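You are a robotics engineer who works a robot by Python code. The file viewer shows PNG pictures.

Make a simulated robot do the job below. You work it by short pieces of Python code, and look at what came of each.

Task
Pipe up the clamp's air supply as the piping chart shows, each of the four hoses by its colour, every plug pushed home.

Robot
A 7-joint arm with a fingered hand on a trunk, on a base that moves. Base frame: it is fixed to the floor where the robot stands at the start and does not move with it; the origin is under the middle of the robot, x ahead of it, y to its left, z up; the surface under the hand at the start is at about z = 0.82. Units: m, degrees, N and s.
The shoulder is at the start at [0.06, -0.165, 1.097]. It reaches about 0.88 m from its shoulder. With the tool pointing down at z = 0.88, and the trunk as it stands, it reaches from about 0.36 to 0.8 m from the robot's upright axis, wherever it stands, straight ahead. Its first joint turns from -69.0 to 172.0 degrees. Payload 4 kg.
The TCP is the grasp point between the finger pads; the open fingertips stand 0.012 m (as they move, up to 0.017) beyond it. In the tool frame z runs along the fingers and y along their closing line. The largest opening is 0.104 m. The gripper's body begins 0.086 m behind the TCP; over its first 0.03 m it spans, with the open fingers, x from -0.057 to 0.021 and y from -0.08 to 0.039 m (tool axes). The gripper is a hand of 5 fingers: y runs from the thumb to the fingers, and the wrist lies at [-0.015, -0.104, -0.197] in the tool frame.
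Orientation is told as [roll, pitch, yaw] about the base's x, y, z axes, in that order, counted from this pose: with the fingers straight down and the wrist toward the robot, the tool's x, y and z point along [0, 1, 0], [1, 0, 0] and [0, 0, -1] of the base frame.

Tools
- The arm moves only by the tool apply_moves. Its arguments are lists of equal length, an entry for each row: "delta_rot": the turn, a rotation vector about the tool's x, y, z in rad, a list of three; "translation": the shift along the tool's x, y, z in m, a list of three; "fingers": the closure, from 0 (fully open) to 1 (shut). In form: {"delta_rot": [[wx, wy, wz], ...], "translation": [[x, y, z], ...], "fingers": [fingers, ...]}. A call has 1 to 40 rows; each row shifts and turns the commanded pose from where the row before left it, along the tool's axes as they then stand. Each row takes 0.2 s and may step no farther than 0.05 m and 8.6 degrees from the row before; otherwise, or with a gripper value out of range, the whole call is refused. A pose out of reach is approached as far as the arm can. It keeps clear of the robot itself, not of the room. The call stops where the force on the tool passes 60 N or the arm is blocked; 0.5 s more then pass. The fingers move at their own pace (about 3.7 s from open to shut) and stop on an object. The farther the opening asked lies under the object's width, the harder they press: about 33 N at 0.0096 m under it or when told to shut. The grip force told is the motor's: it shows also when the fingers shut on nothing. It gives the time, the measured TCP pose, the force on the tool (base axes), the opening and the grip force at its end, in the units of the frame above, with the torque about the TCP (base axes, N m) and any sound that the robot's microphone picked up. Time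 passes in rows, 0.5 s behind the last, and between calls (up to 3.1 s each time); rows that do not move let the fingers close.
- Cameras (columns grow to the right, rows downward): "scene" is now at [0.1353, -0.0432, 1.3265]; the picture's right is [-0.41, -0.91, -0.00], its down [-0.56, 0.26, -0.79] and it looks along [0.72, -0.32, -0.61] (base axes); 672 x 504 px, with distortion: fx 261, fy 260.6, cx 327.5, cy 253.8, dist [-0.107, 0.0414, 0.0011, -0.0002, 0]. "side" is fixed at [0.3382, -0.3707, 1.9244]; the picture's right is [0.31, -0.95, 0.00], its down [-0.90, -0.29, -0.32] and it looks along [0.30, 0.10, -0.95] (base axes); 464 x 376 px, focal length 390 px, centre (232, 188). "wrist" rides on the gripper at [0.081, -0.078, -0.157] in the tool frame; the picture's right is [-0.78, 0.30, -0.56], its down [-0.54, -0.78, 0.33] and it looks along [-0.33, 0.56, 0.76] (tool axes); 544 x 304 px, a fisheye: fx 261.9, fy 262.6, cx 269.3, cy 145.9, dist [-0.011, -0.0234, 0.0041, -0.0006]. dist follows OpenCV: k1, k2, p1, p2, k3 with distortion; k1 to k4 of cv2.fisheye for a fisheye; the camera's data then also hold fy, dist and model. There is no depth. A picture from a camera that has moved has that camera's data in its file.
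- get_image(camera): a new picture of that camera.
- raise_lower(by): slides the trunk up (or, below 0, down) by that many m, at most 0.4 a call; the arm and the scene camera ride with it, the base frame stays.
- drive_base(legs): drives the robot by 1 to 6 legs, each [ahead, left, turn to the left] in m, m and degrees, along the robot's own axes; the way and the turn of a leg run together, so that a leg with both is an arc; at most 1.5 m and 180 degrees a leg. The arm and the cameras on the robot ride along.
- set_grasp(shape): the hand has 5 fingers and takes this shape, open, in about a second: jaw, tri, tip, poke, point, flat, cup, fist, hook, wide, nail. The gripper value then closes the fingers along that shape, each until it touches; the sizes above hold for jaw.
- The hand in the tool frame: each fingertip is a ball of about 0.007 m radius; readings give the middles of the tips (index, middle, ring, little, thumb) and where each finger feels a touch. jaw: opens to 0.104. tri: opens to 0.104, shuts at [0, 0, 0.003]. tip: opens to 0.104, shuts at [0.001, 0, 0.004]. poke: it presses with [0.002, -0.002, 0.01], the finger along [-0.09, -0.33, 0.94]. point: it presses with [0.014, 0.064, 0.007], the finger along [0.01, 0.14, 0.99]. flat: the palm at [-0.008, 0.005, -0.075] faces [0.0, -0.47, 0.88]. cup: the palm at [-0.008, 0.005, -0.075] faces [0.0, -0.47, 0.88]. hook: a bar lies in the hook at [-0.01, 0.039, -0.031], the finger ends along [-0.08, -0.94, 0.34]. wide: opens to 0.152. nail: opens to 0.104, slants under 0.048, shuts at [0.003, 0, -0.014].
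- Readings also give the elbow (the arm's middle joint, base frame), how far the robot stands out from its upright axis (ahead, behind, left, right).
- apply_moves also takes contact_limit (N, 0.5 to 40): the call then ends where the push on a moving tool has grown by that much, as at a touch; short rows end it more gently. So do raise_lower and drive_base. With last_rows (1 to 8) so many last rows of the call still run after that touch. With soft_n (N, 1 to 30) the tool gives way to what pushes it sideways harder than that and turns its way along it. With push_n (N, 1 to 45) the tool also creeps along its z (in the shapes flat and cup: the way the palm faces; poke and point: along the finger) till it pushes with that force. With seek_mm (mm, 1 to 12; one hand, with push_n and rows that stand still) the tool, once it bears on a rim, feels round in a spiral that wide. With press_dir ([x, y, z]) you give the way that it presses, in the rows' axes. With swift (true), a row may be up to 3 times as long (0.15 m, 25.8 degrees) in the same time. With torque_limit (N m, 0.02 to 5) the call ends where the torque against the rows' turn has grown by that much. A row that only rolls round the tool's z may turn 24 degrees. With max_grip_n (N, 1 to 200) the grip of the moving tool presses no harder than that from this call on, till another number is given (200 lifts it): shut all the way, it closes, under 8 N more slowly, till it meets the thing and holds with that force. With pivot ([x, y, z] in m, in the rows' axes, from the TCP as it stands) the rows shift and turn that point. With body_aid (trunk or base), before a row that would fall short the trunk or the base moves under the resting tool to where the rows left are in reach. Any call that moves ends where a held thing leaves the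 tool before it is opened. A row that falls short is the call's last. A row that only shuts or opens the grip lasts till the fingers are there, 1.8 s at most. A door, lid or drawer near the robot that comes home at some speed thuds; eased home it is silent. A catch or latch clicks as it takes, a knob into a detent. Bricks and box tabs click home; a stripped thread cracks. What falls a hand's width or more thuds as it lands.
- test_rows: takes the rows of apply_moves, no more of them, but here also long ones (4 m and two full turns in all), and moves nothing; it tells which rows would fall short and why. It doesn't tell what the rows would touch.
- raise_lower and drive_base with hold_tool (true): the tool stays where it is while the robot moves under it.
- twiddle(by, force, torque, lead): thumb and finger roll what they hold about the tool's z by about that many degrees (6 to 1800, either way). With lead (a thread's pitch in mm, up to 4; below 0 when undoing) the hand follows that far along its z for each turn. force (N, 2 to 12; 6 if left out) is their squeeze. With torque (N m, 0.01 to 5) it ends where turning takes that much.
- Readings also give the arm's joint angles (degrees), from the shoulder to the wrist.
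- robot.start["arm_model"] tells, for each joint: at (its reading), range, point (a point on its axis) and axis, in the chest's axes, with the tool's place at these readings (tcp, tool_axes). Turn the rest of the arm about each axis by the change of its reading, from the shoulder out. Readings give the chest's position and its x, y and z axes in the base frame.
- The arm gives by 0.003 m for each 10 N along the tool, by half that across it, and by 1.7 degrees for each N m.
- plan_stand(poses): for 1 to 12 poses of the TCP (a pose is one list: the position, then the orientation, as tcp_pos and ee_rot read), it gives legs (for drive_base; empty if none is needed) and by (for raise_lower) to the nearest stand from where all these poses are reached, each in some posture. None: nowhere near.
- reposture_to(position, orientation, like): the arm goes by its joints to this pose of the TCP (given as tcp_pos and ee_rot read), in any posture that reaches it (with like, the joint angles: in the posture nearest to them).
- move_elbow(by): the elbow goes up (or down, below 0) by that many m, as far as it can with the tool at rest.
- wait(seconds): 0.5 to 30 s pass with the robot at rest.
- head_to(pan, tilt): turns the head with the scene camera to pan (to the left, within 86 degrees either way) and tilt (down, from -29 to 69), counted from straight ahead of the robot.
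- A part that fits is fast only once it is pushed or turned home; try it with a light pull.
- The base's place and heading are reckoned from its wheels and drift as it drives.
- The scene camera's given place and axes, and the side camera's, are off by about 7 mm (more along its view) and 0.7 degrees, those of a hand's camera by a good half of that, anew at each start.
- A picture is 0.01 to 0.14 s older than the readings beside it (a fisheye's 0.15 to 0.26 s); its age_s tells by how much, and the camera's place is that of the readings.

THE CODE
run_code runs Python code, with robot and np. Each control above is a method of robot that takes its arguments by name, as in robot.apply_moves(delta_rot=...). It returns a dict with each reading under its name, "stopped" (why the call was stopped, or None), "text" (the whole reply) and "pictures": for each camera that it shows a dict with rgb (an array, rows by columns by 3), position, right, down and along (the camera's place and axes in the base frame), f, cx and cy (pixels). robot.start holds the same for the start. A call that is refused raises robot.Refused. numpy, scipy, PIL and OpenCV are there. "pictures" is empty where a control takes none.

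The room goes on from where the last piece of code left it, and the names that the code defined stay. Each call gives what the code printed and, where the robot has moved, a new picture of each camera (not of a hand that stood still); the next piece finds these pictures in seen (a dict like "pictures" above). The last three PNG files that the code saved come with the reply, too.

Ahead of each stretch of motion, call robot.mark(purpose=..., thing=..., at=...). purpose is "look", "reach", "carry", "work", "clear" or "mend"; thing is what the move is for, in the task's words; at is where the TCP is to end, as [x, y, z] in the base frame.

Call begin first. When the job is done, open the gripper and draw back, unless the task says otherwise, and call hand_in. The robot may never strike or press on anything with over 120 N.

Request:
begin()

```text
The code runs in /workdir/runs/start0.
clock: 0.0
tcp_pos: [0.3607, -0.3661, 1.1841]
ee_rot: [0.0, -0.1, 0.0]
contact_force: [0.0, -0.4, 0.5]
wrist_torque: [-0.02, 0.0, -0.04]
grip_width: 0.1035
gripper_force: 0.1
shape: jaw
fingertips: [[0.0064, 0.0578, 0.0033], [-0.0109, 0.0588, 0.0043], [-0.028, 0.0589, 0.0002], [-0.0437, 0.0572, -0.0191], [0.0001, -0.0589, 0.0021]]
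joint angles: [35.5, 121.1, -1.3, 111.2, 118.5, -76.8, 17.8]
elbow: [-0.0256, -0.4542, 1.2509]
trunk travel left (down, up): [-0.592, 0.318]
robot x, y, heading: [0.0003, 0.0016, -0.1]
stands out: [0.437, 0.24, 0.24, 0.537]
chest position: [0.0005, -0.0044, 1.0965]
chest axes: [[1.0, 0.0, -0.0005], [0.0, 1.0, 0.0037], [0.0005, -0.0037, 1.0]]
head pan, tilt: [-24.4, 37.7]
at 0 s; pictures: scene, wrist, side
```

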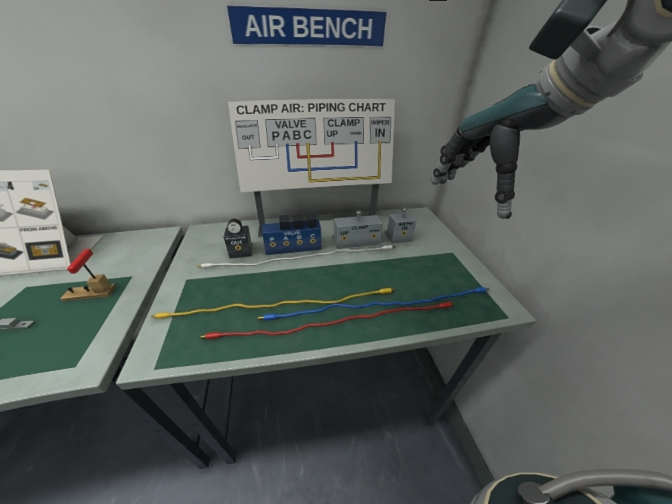

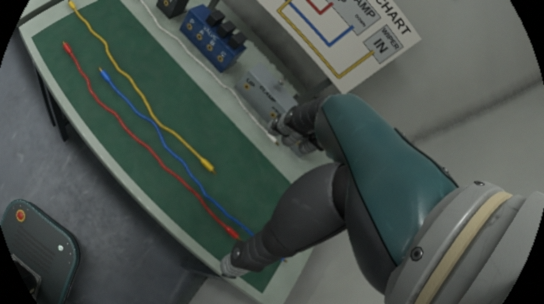

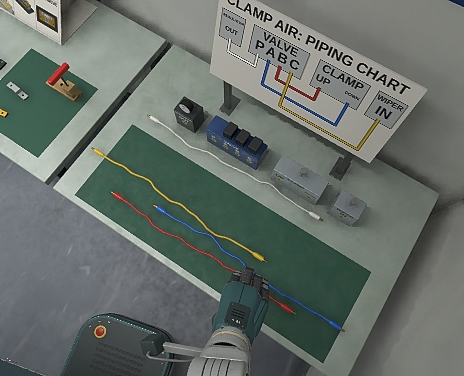

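```python
from PIL import Image
import cv2, os
print(robot.start.keys())
for k,v in robot.start['pictures'].items():
    print(k, {a:(b if a!='rgb' else b.shape) for a,b in v.items()})
print(robot.start['arm_model'])
def crop(p,box,s,name):
    im=Image.fromarray(p['rgb'] if isinstance(p,dict) else p).crop(box)
    im=im.resize((int(im.width*s),int(im.height*s)),Image.LANCZOS); im.save(name)
P=robot.start['pictures']
crop(P['scene'],(200,90,440,280),5,'a.png')
crop(P['side'],(130,0,440,240),4,'b.png')
crop(P['scene'],(130,200,530,400),3,'c.png')
print(os.listdir('.'))
```

```text
dict_keys(['stopped', 'text', 'clock', 'tcp_pos', 'ee_rot', 'contact_force', 'wrist_torque', 'grip_width', 'gripper_force', 'shape', 'fingertips', 'joint angles', 'elbow', 'trunk travel left (down, up)', 'robot x, y, heading', 'stands out', 'chest position', 'chest axes', 'head pan, tilt', 'pictures', 'arm_model'])
scene {'position': array([ 0.1353, -0.0432,  1.3265]), 'right': array([-0.413 , -0.9107, -0.0032]), 'down': array([-0.5573,  0.2555, -0.79  ]), 'along': array([ 0.7203, -0.3245, -0.6131]), 'f': 261.0, 'cx': 327.5, 'cy': 253.8, 'fy': 260.6, 'dist': array([-0.107 ,  0.0414,  0.0011, -0.0002,  0.    ]), 'model': 'radial', 'age_s': 0.024, 'rgb': (504, 672, 3)}
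wrist {'position': array([ 0.2823, -0.2846,  1.3401]), 'right': array([ 0.2975, -0.7762,  0.556 ]), 'down': array([-0.7764, -0.5355, -0.3323]), 'along': array([ 0.5556, -0.3328, -0.7619]), 'f': 261.9, 'cx': 269.3, 'cy': 145.9, 'fy': 262.6, 'dist': array([-0.011 , -0.0234,  0.0041, -0.0006]), 'model': 'fisheye', 'age_s': 0.172, 'rgb': (304, 544, 3)}
side {'position': array([ 0.3382, -0.3707,  1.9244]), 'right': array([ 0.3085, -0.9512,  0.    ]), 'down': array([-0.9021, -0.2926, -0.3171]), 'along': array([ 0.3017,  0.0978, -0.9484]), 'f': 389.5, 'cx': 232.0, 'cy': 188.0, 'age_s': 0.036, 'rgb': (376, 464, 3)}
{'at': [35.55, 121.15, -1.3, 111.25, 118.49, -76.79, 17.82], 'range': [[-66.0, 170.0], [-23.0, 147.0], [-147.0, 147.0], [2.0, 144.0], [-164.0, 164.0], [-115.0, 115.0], [-172.0, 172.0]], 'point': [[0.0595, -0.091, 0.0003], [0.0595, -0.161, 0.0005], [0.0288, -0.2481, 0.0438], [-0.0264, -0.4516, 0.156], [0.0638, -0.4368, 0.2062], [0.2548, -0.3714, 0.2876], [0.2879, -0.3717, 0.2437]], 'axis': [[0.0, -1.0, 0.0037], [-0.8133, -0.0021, -0.5818], [-0.3009, -0.8543, 0.4238], [-0.4794, 0.5197, 0.7072], [0.8774, 0.3006, 0.3738], [0.2447, -0.9508, 0.1902], [0.6022, -0.0047, -0.7983]], 'slides': [False, False, False, False, False, False, False], 'tcp': [0.3593, -0.3576, 0.0903], 'tool_axes': [[-0.0004, 1.0, -0.0062], [1.0, 0.0004, 0.0005], [0.0005, -0.0062, -1.0]]}
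['now.json', '.link', '.new', 'a.png', '.mark', 'c.png', '.shown', 'printed.txt', 'pics', 'b.png']
at 0 s; pictures: a.png, b.png, c.png
```

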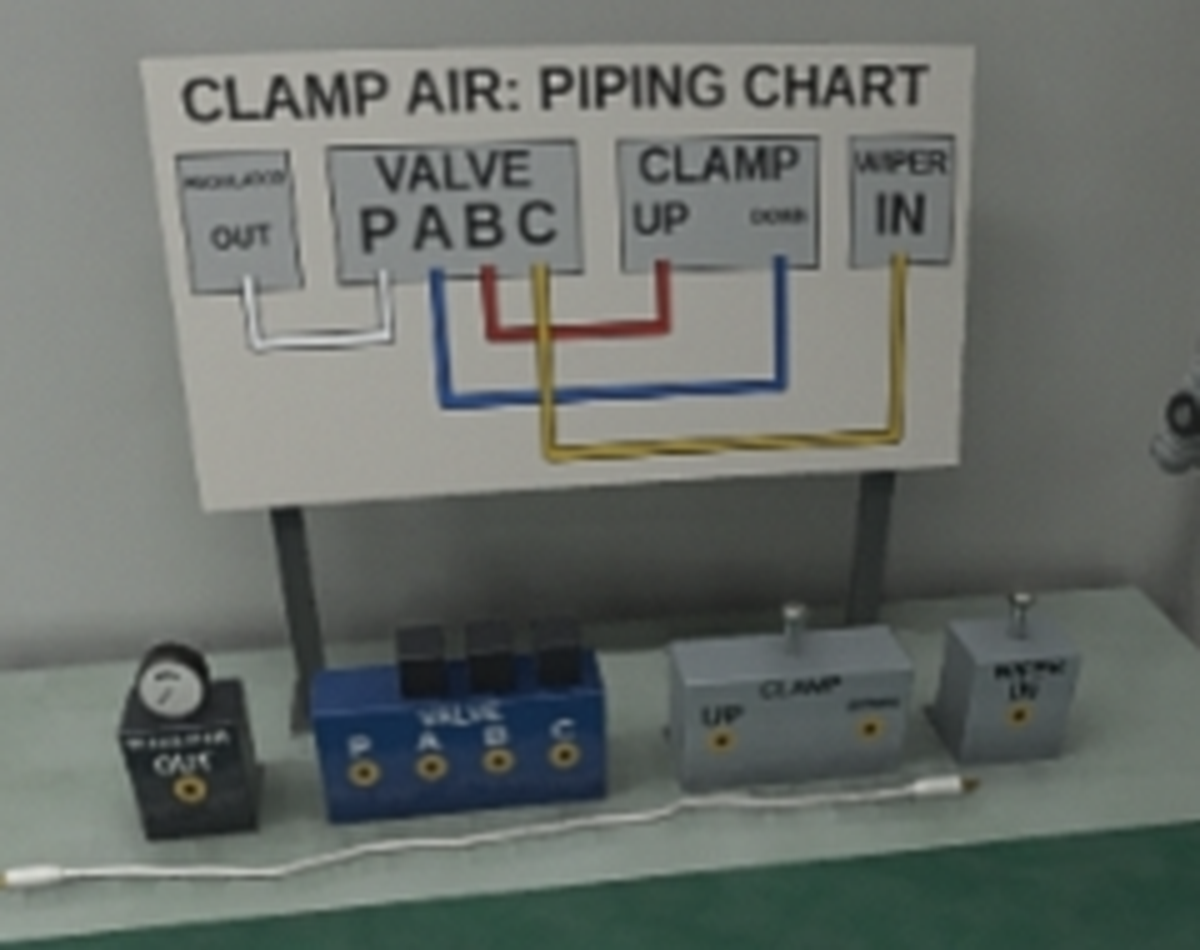

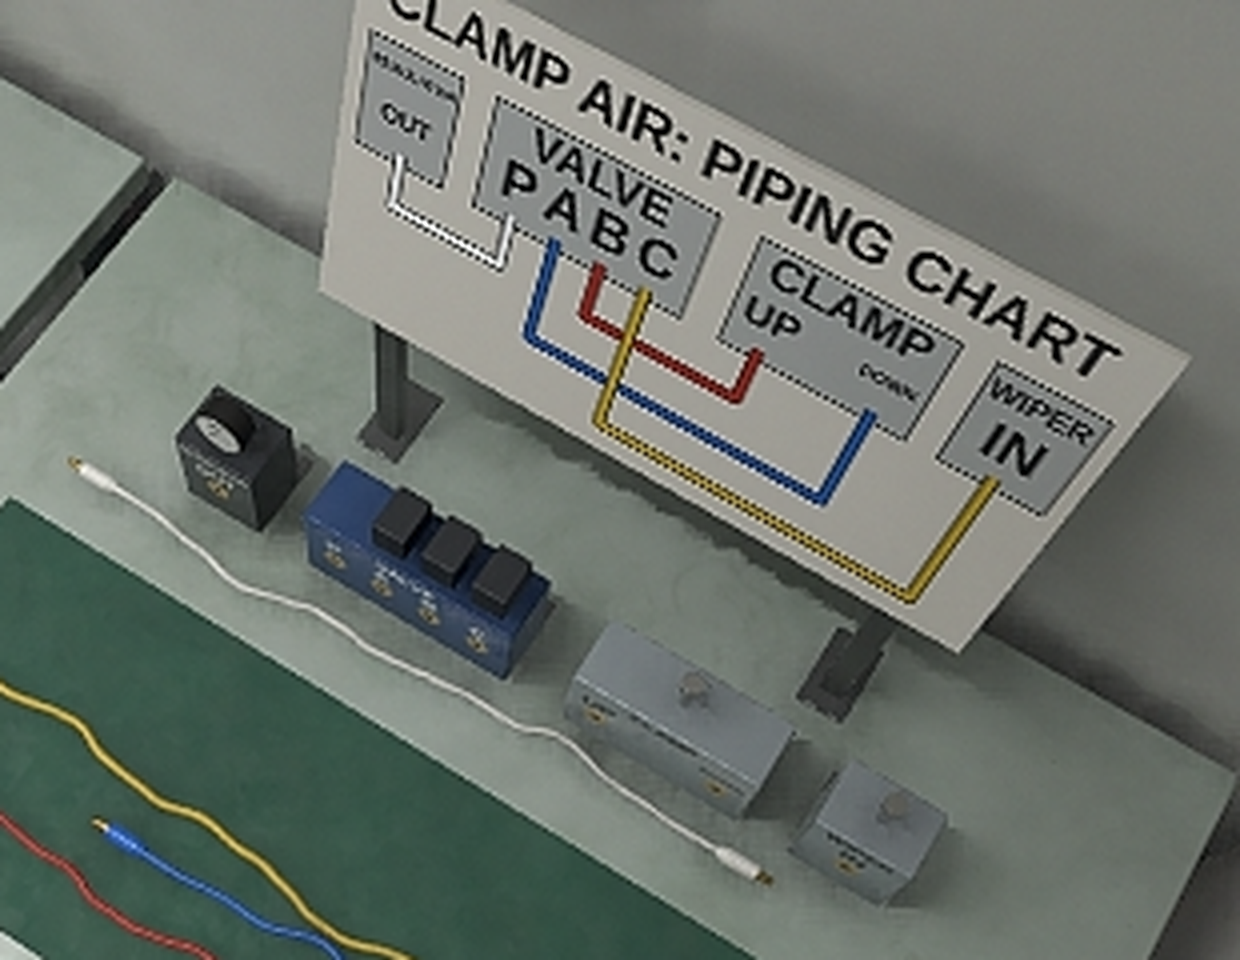

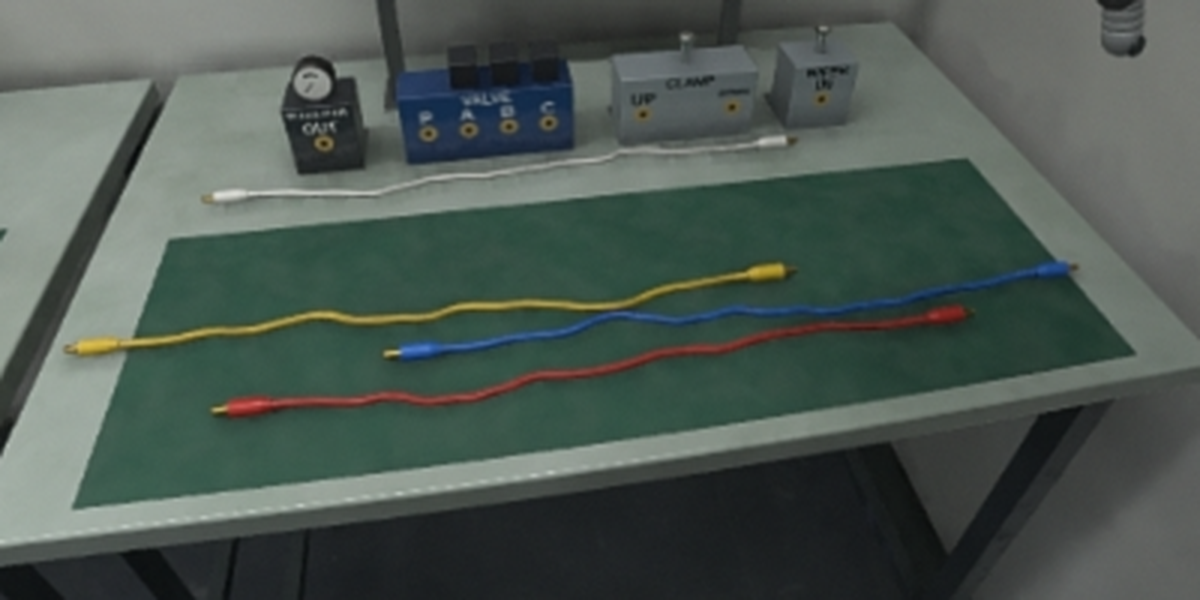

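```python
from scipy.spatial.transform import Rotation as Rot
np.set_printoptions(precision=4,suppress=True,linewidth=150)
def camR(p): return np.array([p['right'],p['down'],p['along']],float).T
def Kmat(p): return np.array([[p['f'],0,p['cx']],[0,p.get('fy',p['f']),p['cy']],[0,0,1]],float)
def ncoord(p,uv):
    uv=np.array(uv,float).reshape(-1,1,2); K=Kmat(p)
    m=p.get('model')
    if m=='fisheye': n=cv2.fisheye.undistortPoints(uv,K,np.array(p['dist'],float))
    elif m=='radial': n=cv2.undistortPointsIter(uv,K,np.array(p['dist'],float),None,None,(3,100,1e-9))
    else: n=cv2.undistortPoints(uv,K,None)
    return n.reshape(-1,2)
def ray(p,uv):
    n=ncoord(p,uv)[0]; d=camR(p)@np.array([n[0],n[1],1]); return np.array(p['position'],float),d/np.linalg.norm(d)
def proj(p,X):
    X=np.array(X,float).reshape(-1,3); c=(X-np.array(p['position']))@camR(p); K=Kmat(p); m=p.get('model')
    z=np.zeros(3)
    if m=='fisheye': u=cv2.fisheye.projectPoints(c.reshape(-1,1,3),z,z,K,np.array(p['dist'],float))[0]
    elif m=='radial': u=cv2.projectPoints(c,z,z,K,np.array(p['dist'],float))[0]
    else: u=cv2.projectPoints(c,z,z,K,None)[0]
    return u.reshape(-1,2)
def onz(p,uv,z):
    o,d=ray(p,uv); return o+d*(z-o[2])/d[2]
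def tri(obs):
    A=np.zeros((3,3));b=np.zeros(3);rs=[]
    for p,uv in obs:
        o,d=ray(p,uv);M=np.eye(3)-np.outer(d,d);A+=M;b+=M@o;rs.append((o,M))
    X=np.linalg.solve(A,b); return X,[round(float(np.linalg.norm(M@(X-o))),4) for o,M in rs]
def avg(cam,n=6):
    ps=[robot.get_image(camera=cam)['pictures'][cam] for i in range(n)]
    q=dict(ps[-1]); q['rgb']=np.mean([p['rgb'].astype(float) for p in ps],0).round().astype(np.uint8); return q
def zoom(p,box,s,name,pts=None,grid=10):
    rgb=p['rgb'] if isinstance(p,dict) else p
    x0,y0,x1,y1=[int(v) for v in box]
    im=np.array(Image.fromarray(rgb).crop((x0,y0,x1,y1)).resize(((x1-x0)*s,(y1-y0)*s),Image.BICUBIC))
    im=np.ascontiguousarray(im)
    if grid:
        for x in range((x0//grid+1)*grid,x1,grid):
            X=int((x-x0+0.5)*s); cv2.line(im,(X,0),(X,8),(255,255,0),1); cv2.putText(im,str(x),(X-12,20),0,0.4,(255,255,0),1)
        for y in range((y0//grid+1)*grid,y1,grid):
            Y=int((y-y0+0.5)*s); cv2.line(im,(0,Y),(8,Y),(255,255,0),1); cv2.putText(im,str(y),(10,Y+4),0,0.4,(255,255,0),1)
    if pts is not None:
        for u,v in pts:
            cv2.drawMarker(im,(int((u-x0+0.5)*s),int((v-y0+0.5)*s)),(255,0,255),cv2.MARKER_CROSS,9,1)
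    if name: Image.fromarray(im).save(name)
    return im
S0=avg('scene');D0=avg('side');W0=avg('wrist')
print(robot.get_image(camera='side')['text'])
zoom(S0,(215,205,425,275),7,'a.png')
zoom(D0,(140,85,375,235),6,'b.png')
zoom(W0,(140,0,320,160),7,'c.png')
```

```text
taken
at 0 s; pictures: a.png, b.png, c.png
```

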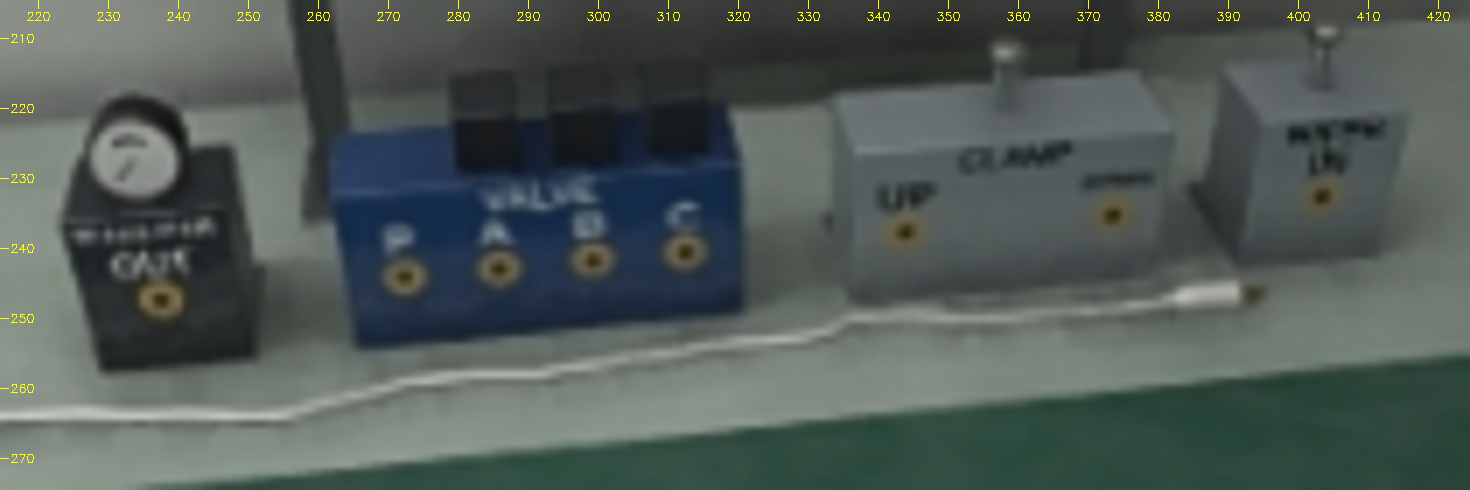

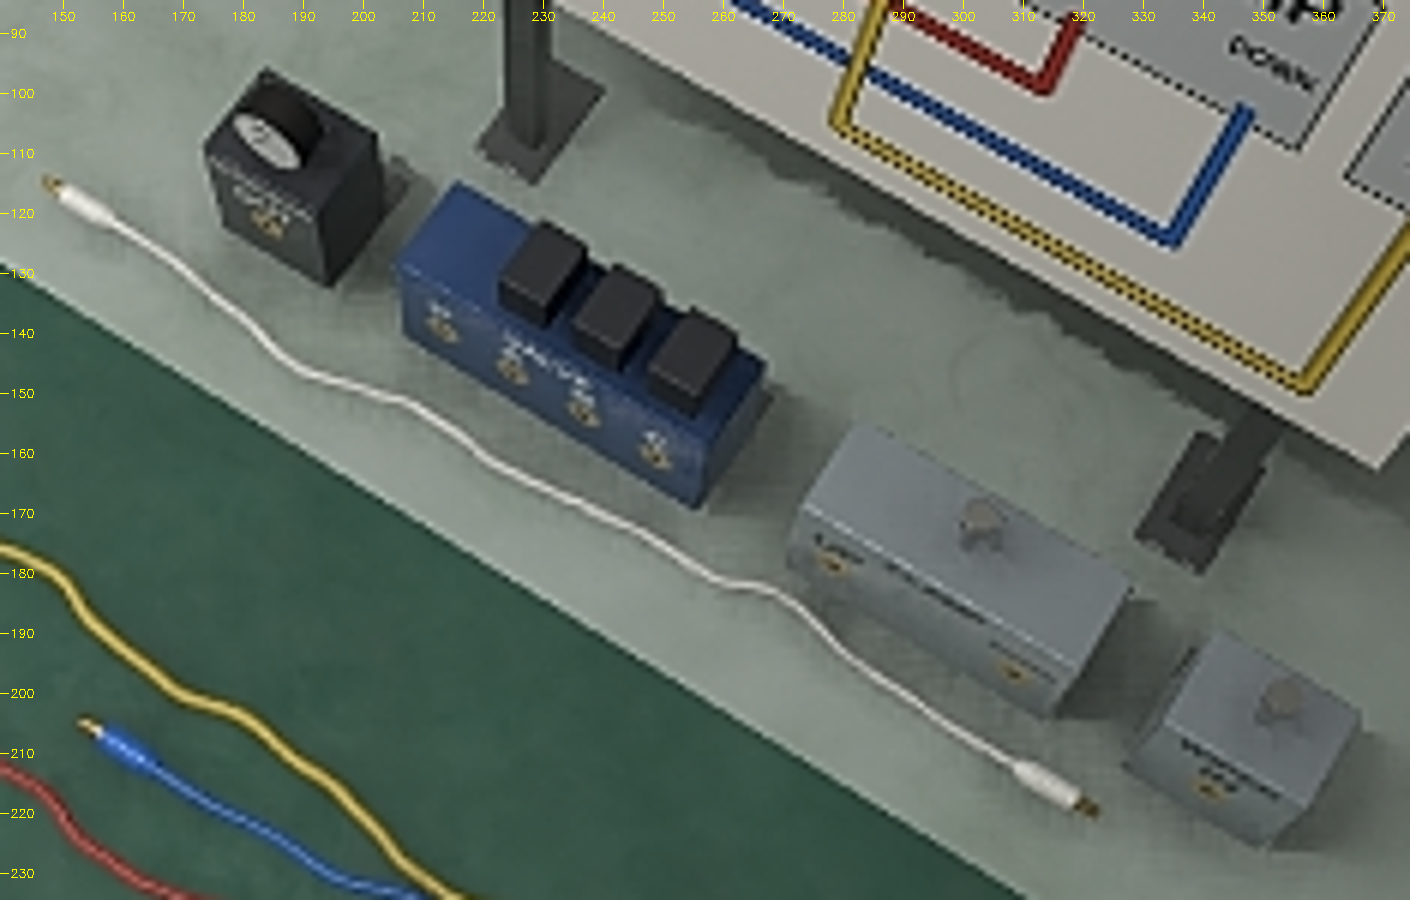

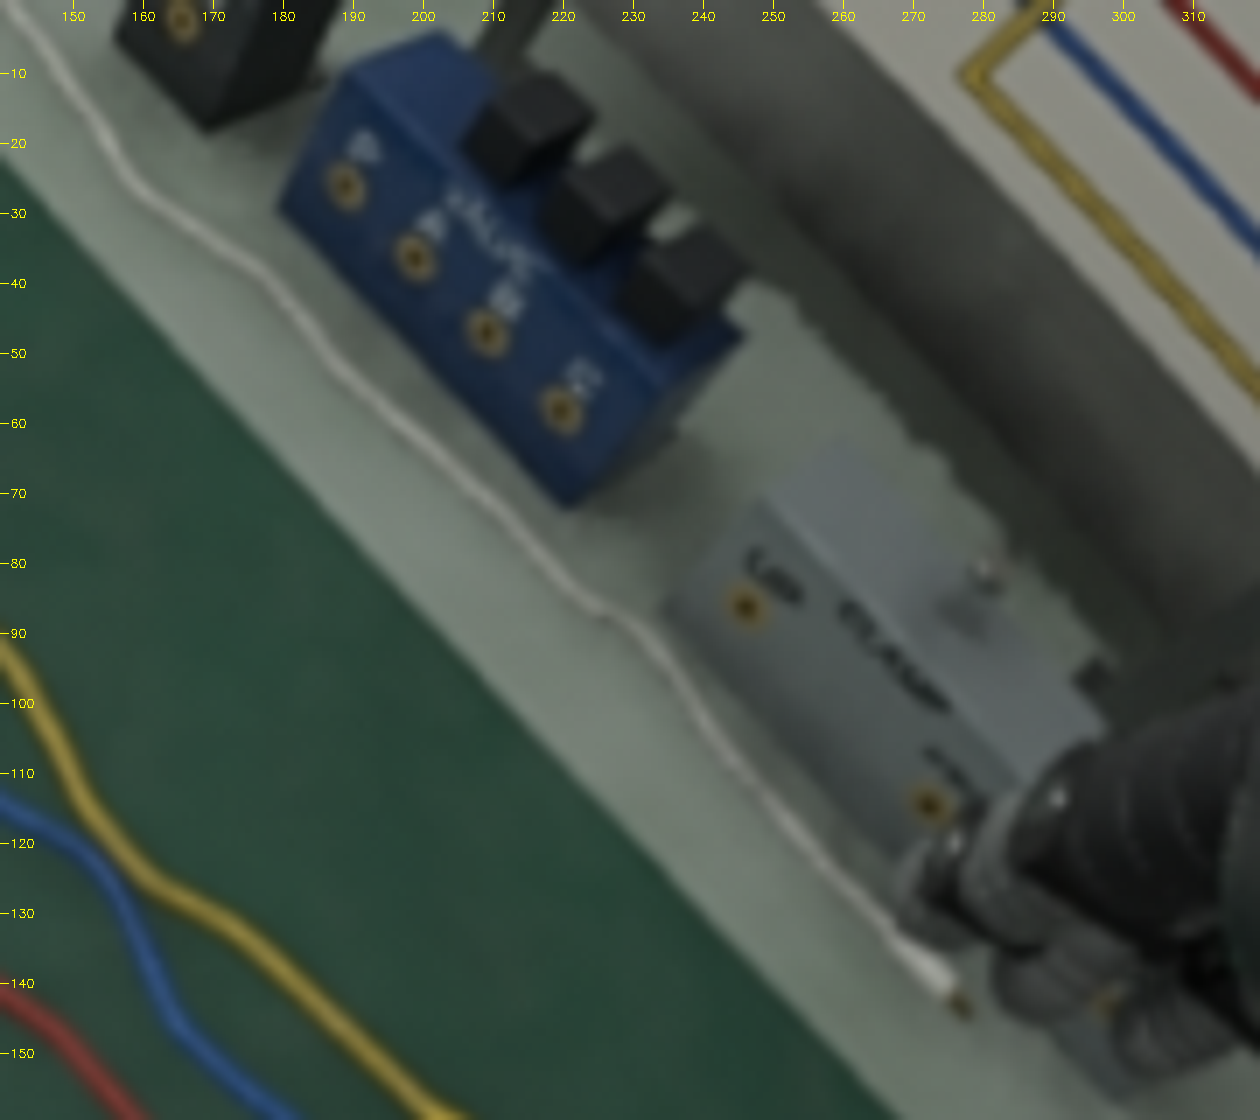

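```python
def z2p(box,s,X,Y): return (box[0]+X/s-0.5,box[1]+Y/s-0.5)
names=['OUT','P','A','B','C','UP','DOWN','IN']
sS=[z2p((215,205),7,*a) for a in [(161,300),(405,276),(499,269),(593,260),(685,252),(905,232),(1113,215),(1321,196)]]
sD=[z2p((140,85),6,*a) for a in [(268,224),(443,329),(513,371),(584,413),(655,456),(832,563),(1012,671),(1209,789)]]
sW=[z2p((140,0),7,*a) for a in [(182,20),(346,187),(415,258),(487,333),(562,410),(746,607),(929,805),(1106,1001)]]
for n,a,b,c in zip(names,sS,sD,sW):
    print(n,tri([(S0,a),(D0,b)]),tri([(S0,a),(D0,b),(W0,c)]),tri([(S0,a),(W0,c)]))
zoom(S0,(140,250,290,350),8,'a.png')
zoom(S0,(360,230,510,330),8,'b.png')
zoom(D0,(80,100,360,345),5,'c.png')
```

```text
OUT (array([ 0.8379, -0.0538,  0.8528]), [0.0003, 0.0003]) (array([ 0.8365, -0.0532,  0.8546]), [0.0007, 0.0015, 0.0019]) (array([ 0.8324, -0.0532,  0.8577]), [0.0009, 0.0009])
P (array([ 0.8097, -0.1581,  0.8527]), [0.0004, 0.0004]) (array([ 0.8087, -0.1573,  0.8543]), [0.0006, 0.0015, 0.0018]) (array([ 0.8055, -0.1566,  0.8569]), [0.0009, 0.0009])
A (array([ 0.7993, -0.1987,  0.8511]), [0.0004, 0.0004]) (array([ 0.7983, -0.1978,  0.8531]), [0.0009, 0.0017, 0.0022]) (array([ 0.7958, -0.1968,  0.8554]), [0.0014, 0.0014])
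B (array([ 0.7885, -0.2397,  0.8509]), [0.0003, 0.0003]) (array([ 0.7877, -0.2386,  0.8528]), [0.001, 0.0016, 0.0023]) (array([ 0.785 , -0.2375,  0.8552]), [0.0014, 0.0014])
C (array([ 0.7775, -0.2802,  0.8504]), [0.0004, 0.0004]) (array([ 0.777 , -0.2792,  0.8525]), [0.0012, 0.0016, 0.0023]) (array([ 0.7763, -0.2783,  0.8534]), [0.0016, 0.0016])
UP (array([ 0.7506, -0.379 ,  0.8499]), [0.0006, 0.0006]) (array([ 0.7504, -0.3779,  0.8519]), [0.0011, 0.0018, 0.0026]) (array([ 0.7503, -0.3769,  0.8525]), [0.0018, 0.0018])
DOWN (array([ 0.725 , -0.4766,  0.8479]), [0.0008, 0.0008]) (array([ 0.7252, -0.4753,  0.85  ]), [0.0014, 0.0022, 0.0031]) (array([ 0.7275, -0.4754,  0.8487]), [0.0021, 0.0021])
IN (array([ 0.6982, -0.5798,  0.8466]), [0.0017, 0.0017]) (array([ 0.6992, -0.577 ,  0.8485]), [0.0012, 0.0046, 0.0056]) (array([ 0.6962, -0.5715,  0.853 ]), [0.0032, 0.0032])
at 0 s; pictures: a.png, b.png, c.png
```

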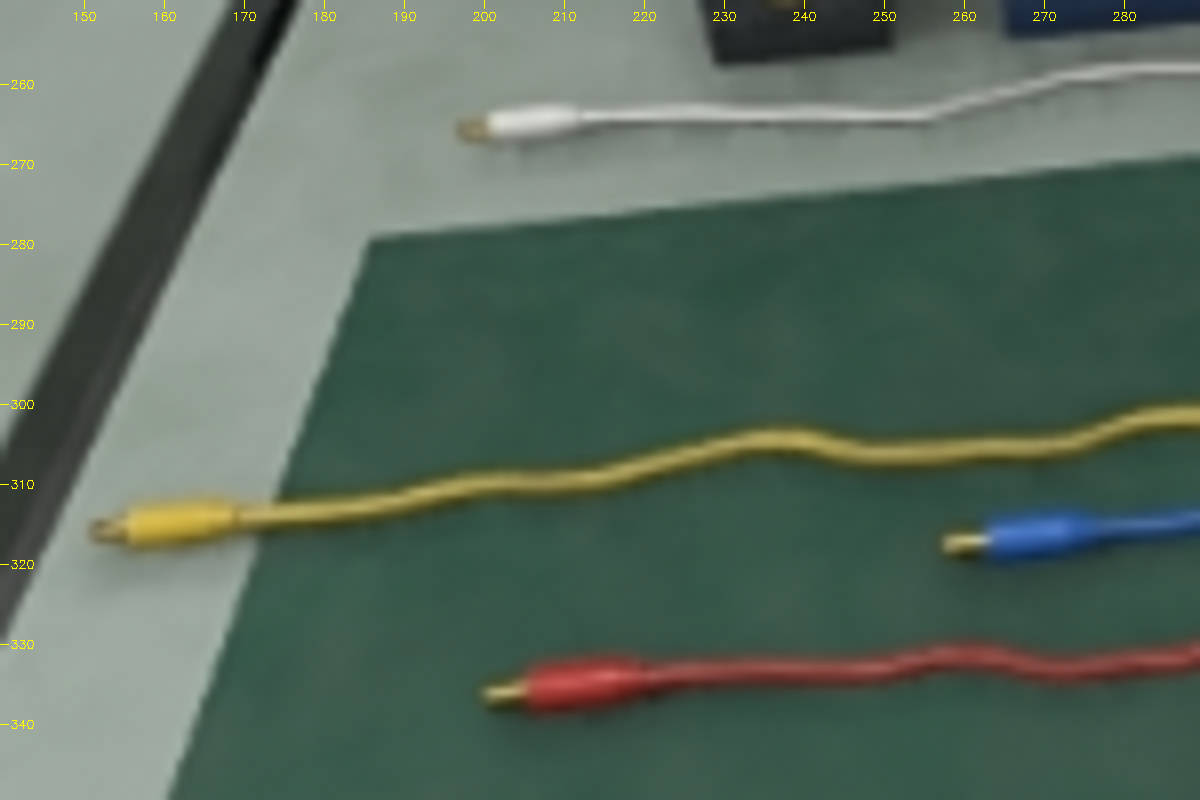

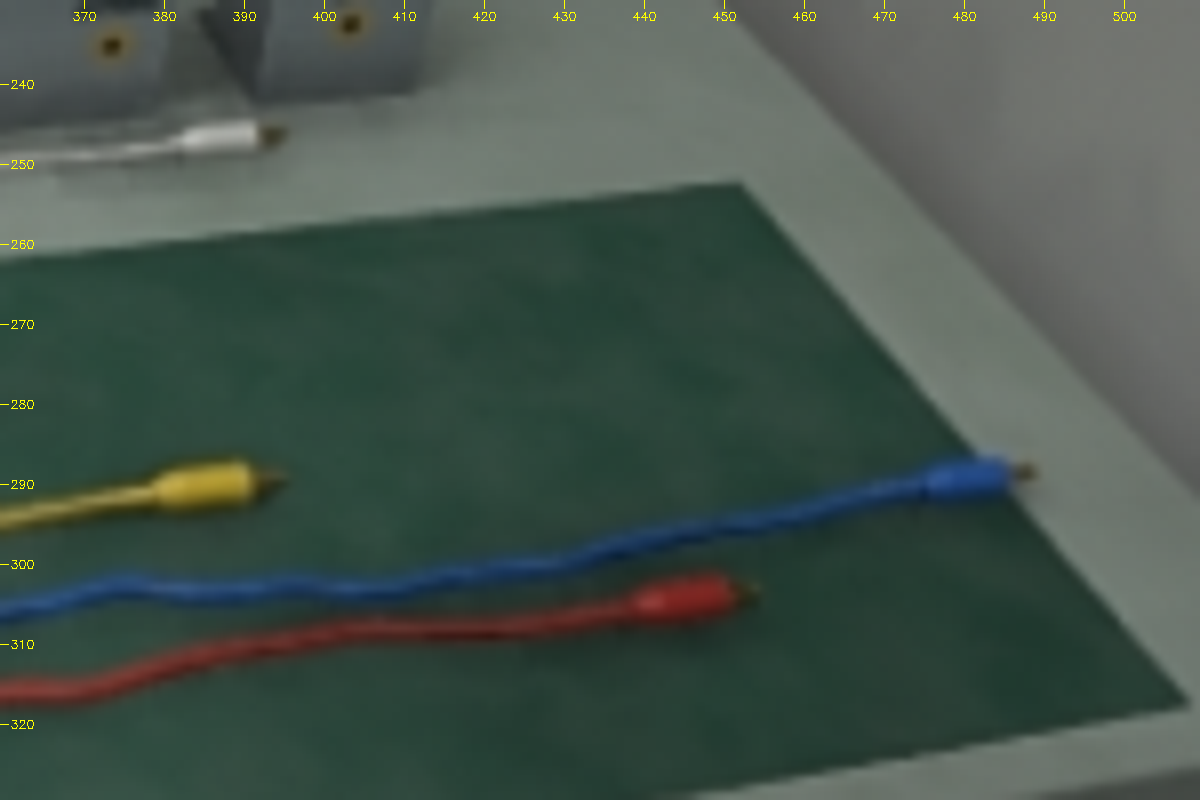

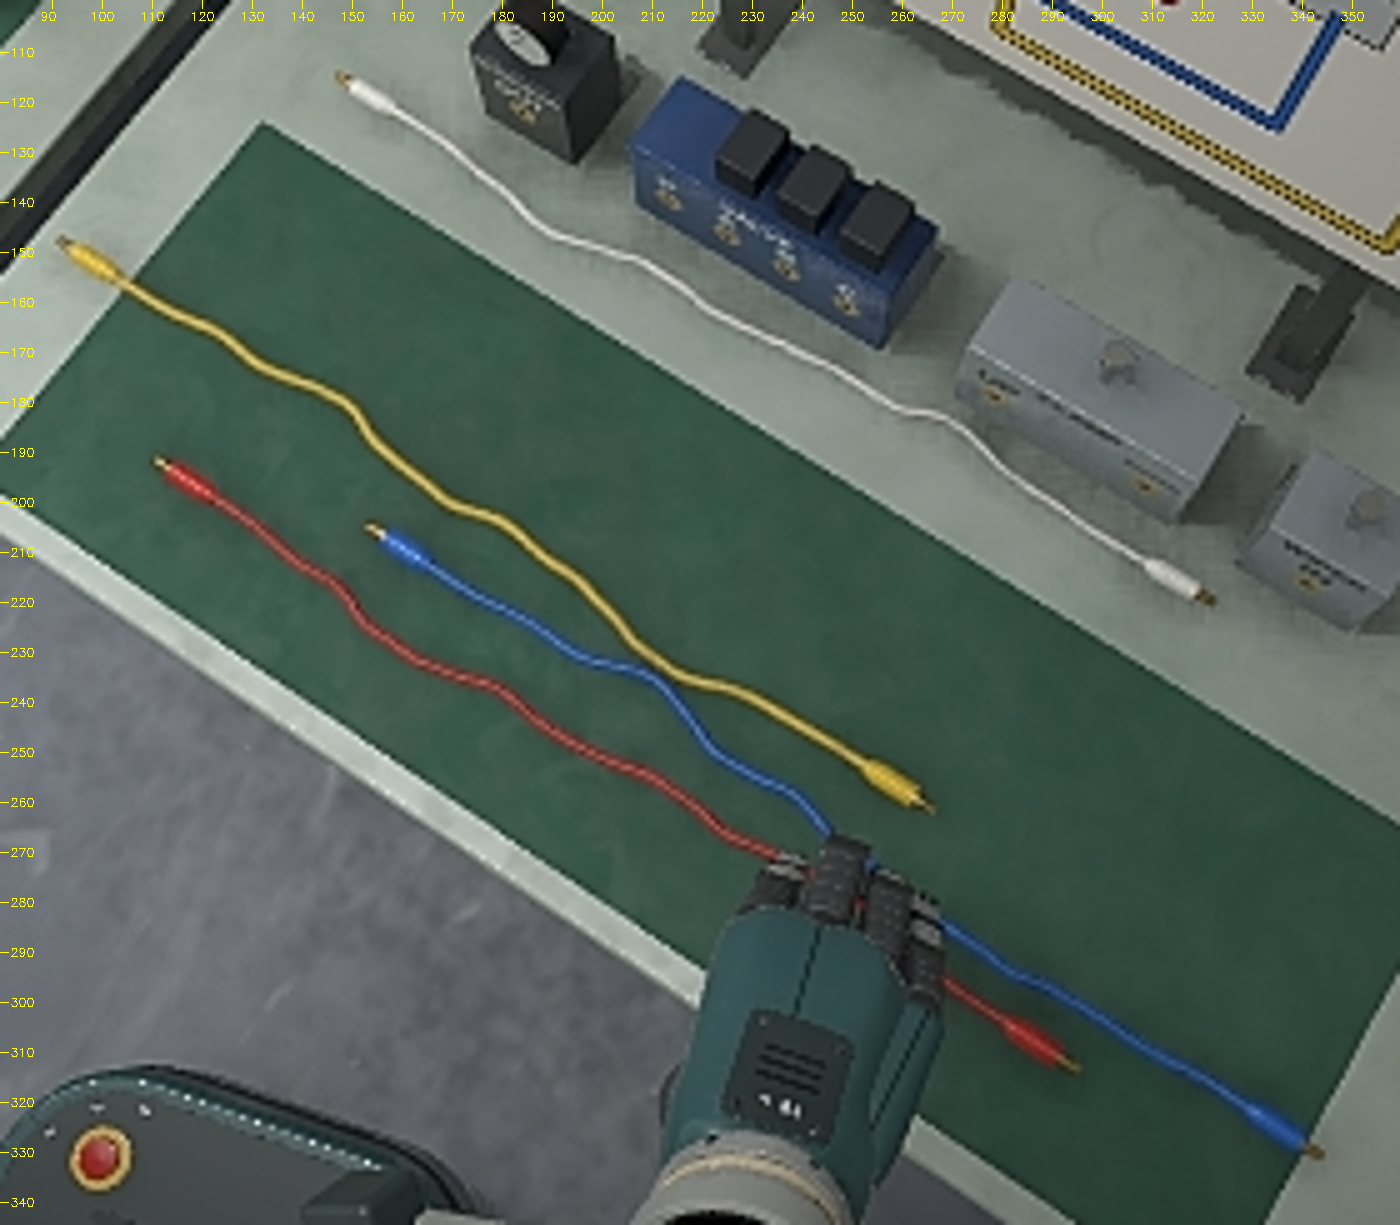

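```python
A=lambda *a:z2p((140,250),8,*a); B=lambda *a:z2p((360,230),8,*a); C=lambda *a:z2p((80,100),5,*a)
pl={ # tip, body front, body back
'wL':([A(457,130),A(489,125),A(580,118)],[C(337,73),C(352,85),C(394,107)]),
'yL':([A(91,532),A(128,527),A(238,518)],[C(56,238),C(72,250),C(118,275)]),
'rL':([A(483,695),A(527,690),A(648,679)],[C(152,459),C(169,468),C(215,494)]),
'bL':([A(943,545),A(986,540),A(1098,528)],[C(365,526),C(383,536),C(430,564)]),
'wR':([B(288,134),B(257,135),B(183,141)],[C(1216,602),C(1197,590),C(1148,564)]),
'yR':([B(287,480),B(252,481),B(155,491)],[C(936,810),C(918,799),C(866,767)]),
'rR':([B(760,593),B(735,595),B(636,605)],[C(1080,1069),C(1060,1057),C(1006,1023)]),
'bR':([B(1038,471),B(1008,474),B(925,484)],[C(1324,1156),C(1303,1143),C(1247,1108)])}
PL={}
for k,(a,b) in pl.items():
    r=[tri([(S0,u),(D0,v)]) for u,v in zip(a,b)]
    PL[k]=np.array([x[0] for x in r])
    d=PL[k][0]-PL[k][2]
    print(k,*[x[0] for x in r],[x[1][0] for x in r],np.linalg.norm(PL[k][0]-PL[k][1]).round(4),np.linalg.norm(PL[k][1]-PL[k][2]).round(4),np.degrees(np.arctan2(d[1],d[0])).round(1))
print('mat',tri([(S0,A(369,239)),(D0,C(263,122))]))
for n,a,b in [('matBR',B(741,182),(371,271)),('matFR',B(1189,706),(326,363)),('matFL',(154.5,369),(75,195)),('tabFL',(116,383),(53,188)),('tabFR',(535,321),(338,385)),('tabBR',(427,207),(438,193)),('tabBL',(189,224),(174,45)),
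 ('chartBL',(240,192),(210,73)),('chartBR',(391.5,182.5),(369.5,163)),('chartTR',(395,99),(427.5,89)),
 ('valveBL',z2p((215,205),7,356,348),z2p((140,85),6,405,335)),('valveBR',z2p((215,205),7,744,312),z2p((140,85),6,697,510)),('valveTL',z2p((215,205),7,331,192),z2p((140,85),6,395,262)),('valveTR',z2p((215,205),7,744,160),z2p((140,85),6,705,446)),
 ('clampTRb',z2p((215,205),7,1138,70),z2p((140,85),6,1133,588)),('clampTRf',z2p((215,205),7,1173,125),z2p((140,85),6,1078,675)),('knob',z2p((215,205),7,1007,52),z2p((140,85),6,983,517))]:
    print(n,tri([(S0,a),(D0,b)]))
```

```text
wL [0.8419 0.0781 0.8211] [0.8359 0.0653 0.8237] [0.8302 0.0337 0.8209] [0.0002, 0.0007, 0.0007] 0.0144 0.0321 75.2
yL [0.6804 0.198  0.8232] [0.6757 0.1854 0.8248] [0.6705 0.154  0.8199] [0.001, 0.0002, 0.0001] 0.0136 0.0321 77.4
rL [0.5662 0.0837 0.8249] [0.5644 0.0722 0.8234] [0.5583 0.0405 0.8193] [0.0005, 0.0007, 0.0017] 0.0117 0.0325 79.7
bL [ 0.5669 -0.0513  0.8244] [ 0.5646 -0.0636  0.8234] [ 0.5573 -0.0959  0.8213] [0.0001, 0.0004, 0.0009] 0.0125 0.0332 77.9
wR [ 0.68   -0.5388  0.814 ] [ 0.6837 -0.526   0.8146] [ 0.6901 -0.494   0.8167] [0.0003, 0.0008, 0.0017] 0.0133 0.0328 -102.8
yR [ 0.5133 -0.4169  0.8152] [ 0.5164 -0.405   0.8167] [ 0.5246 -0.3714  0.8186] [0.0003, 0.001, 0.0015] 0.0124 0.0346 -103.9
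rR [ 0.4043 -0.5305  0.8132] [ 0.406  -0.5184  0.8168] [ 0.4151 -0.4848  0.8184] [0.0008, 0.0, 0.0014] 0.0127 0.0348 -103.3
bR [ 0.4022 -0.6664  0.8125] [ 0.4052 -0.6538  0.8136] [ 0.4136 -0.6204  0.8153] [0.0013, 0.0015, 0.0019] 0.013 0.0345 -103.9
mat (array([0.7977, 0.1126, 0.8151]), [0.0007, 0.0007])
matBR (array([ 0.5815, -0.7052,  0.8039]), [0.0014, 0.0014])
matFR (array([ 0.3112, -0.6415,  0.7965]), [0.0034, 0.0034])
matFL (array([0.5252, 0.1817, 0.8172]), [0.0, 0.0])
tabFL (array([0.5254, 0.2553, 0.8145]), [0.0, 0.0])
tabFR (array([ 0.2695, -0.6805,  0.81  ]), [0.0024, 0.0024])
tabBR (array([ 0.8724, -0.8518,  0.8032]), [0.0007, 0.0007])
tabBL (array([1.1173, 0.0927, 0.8221]), [0.0035, 0.0035])
chartBL (array([ 0.9458, -0.1065,  0.9827]), [0.0021, 0.0021])
chartBR (array([ 0.8168, -0.5935,  0.978 ]), [0.0011, 0.0011])
chartTR (array([ 0.8868, -0.6159,  1.2293]), [0.001, 0.001])
valveBL (array([ 0.8173, -0.1324,  0.8146]), [0.0009, 0.0009])
valveBR (array([ 0.7714, -0.3061,  0.8123]), [0.0005, 0.0005])
valveTL (array([ 0.8154, -0.1336,  0.9008]), [0.0007, 0.0007])
valveTR (array([ 0.7698, -0.3061,  0.8977]), [0.0006, 0.0006])
clampTRb (array([ 0.7662, -0.5139,  0.8956]), [0.003, 0.003])
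clampTRf (array([ 0.7167, -0.5001,  0.8955]), [0.0025, 0.0025])
knob (array([ 0.7662, -0.4376,  0.923 ]), [0.0014, 0.0014])
at 0 s; pictures: none, as the robot has not moved
```

```python
ang=np.radians(-14.8)
U=np.array([np.cos(ang),np.sin(ang),0]);V=np.array([-np.sin(ang),np.cos(ang),0]);Z=np.array([0,0,1.])
TB=np.array([U,V,Z]).T
def tb(X): return np.array(X)@TB
def bt(u,v,z): return TB@np.array([u,v,z],float)
zoom(S0,(380,300,672,504),4,'a.png',grid=20)
zoom(D0,(0,250,464,376),3,'b.png',grid=20)
zoom(S0,(420,0,672,230),5,'c.png',grid=20)
for k in PL: print(k,tb(PL[k]).round(4).tolist())
for n,a,b in zip(names,sS,sD): print(n,tb(tri([(S0,a),(D0,b)])[0]))
print(robot.start['text'])
r=robot.test_rows(delta_rot=[[0,0,0]],translation=[[0,0.1,0.2]],fingers=[0]);print(r)
```

```text
wL [[0.794, 0.2906, 0.8211], [0.7915, 0.2766, 0.8237], [0.7941, 0.2447, 0.8209]]
yL [[0.6072, 0.3653, 0.8232], [0.6059, 0.3518, 0.8248], [0.6089, 0.3202, 0.8199]]
rL [[0.526, 0.2256, 0.8249], [0.5272, 0.214, 0.8234], [0.5295, 0.1818, 0.8193]]
bL [[0.5612, 0.0952, 0.8244], [0.5621, 0.0827, 0.8234], [0.5633, 0.0497, 0.8213]]
wR [[0.795, -0.3472, 0.814], [0.7954, -0.3339, 0.8146], [0.7934, -0.3013, 0.8167]]
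yR [[0.6028, -0.2719, 0.8152], [0.6027, -0.2596, 0.8167], [0.6021, -0.225, 0.8186]]
rR [[0.5264, -0.4096, 0.8132], [0.525, -0.3975, 0.8168], [0.5252, -0.3627, 0.8184]]
bR [[0.5591, -0.5415, 0.8125], [0.5588, -0.5286, 0.8136], [0.5583, -0.4942, 0.8153]]
OUT [0.8239 0.162  0.8528]
P [0.8232 0.0539 0.8527]
A [0.8235 0.012  0.8511]
B [ 0.8236 -0.0303  0.8509]
C [ 0.8233 -0.0723  0.8504]
UP [ 0.8225 -0.1747  0.8499]
DOWN [ 0.8227 -0.2756  0.8479]
IN [ 0.8231 -0.3822  0.8466]
clock: 0.0
tcp_pos: [0.3607, -0.3661, 1.1841]
ee_rot: [0.0, -0.1, 0.0]
contact_force: [0.0, -0.4, 0.5]
wrist_torque: [-0.02, 0.0, -0.04]
grip_width: 0.1035
gripper_force: 0.1
shape: jaw
fingertips: [[0.0064, 0.0578, 0.0033], [-0.0109, 0.0588, 0.0043], [-0.028, 0.0589, 0.0002], [-0.0437, 0.0572, -0.0191], [0.0001, -0.0589, 0.0021]]
joint angles: [35.5, 121.1, -1.3, 111.2, 118.5, -76.8, 17.8]
elbow: [-0.0256, -0.4542, 1.2509]
trunk travel left (down, up): [-0.592, 0.318]
robot x, y, heading: [0.0003, 0.0016, -0.1]
stands out: [0.437, 0.24, 0.24, 0.537]
chest position: [0.0005, -0.0044, 1.0965]
chest axes: [[1.0, 0.0, -0.0005], [0.0, 1.0, 0.0037], [0.0005, -0.0037, 1.0]]
head pan, tilt: [-24.4, 37.7]
{'stopped': None, 'text': 'every row is in reach\nfingertips at the last pose, as now bent (base frame): [[0.518, -0.359, 0.982], [0.519, -0.376, 0.981], [0.519, -0.393, 0.985], [0.517, -0.408, 1.004], [0.401, -0.365, 0.983]]', 'every row is in reach': '', 'fingertips at the last pose, as now bent (base frame)': [[0.518, -0.359, 0.982], [0.519, -0.376, 0.981], [0.519, -0.393, 0.985], [0.517, -0.408, 1.004], [0.401, -0.365, 0.983]], 'pictures': {}}
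at 0 s; pictures: scene, wrist, side, a.png, b.png, c.png
```

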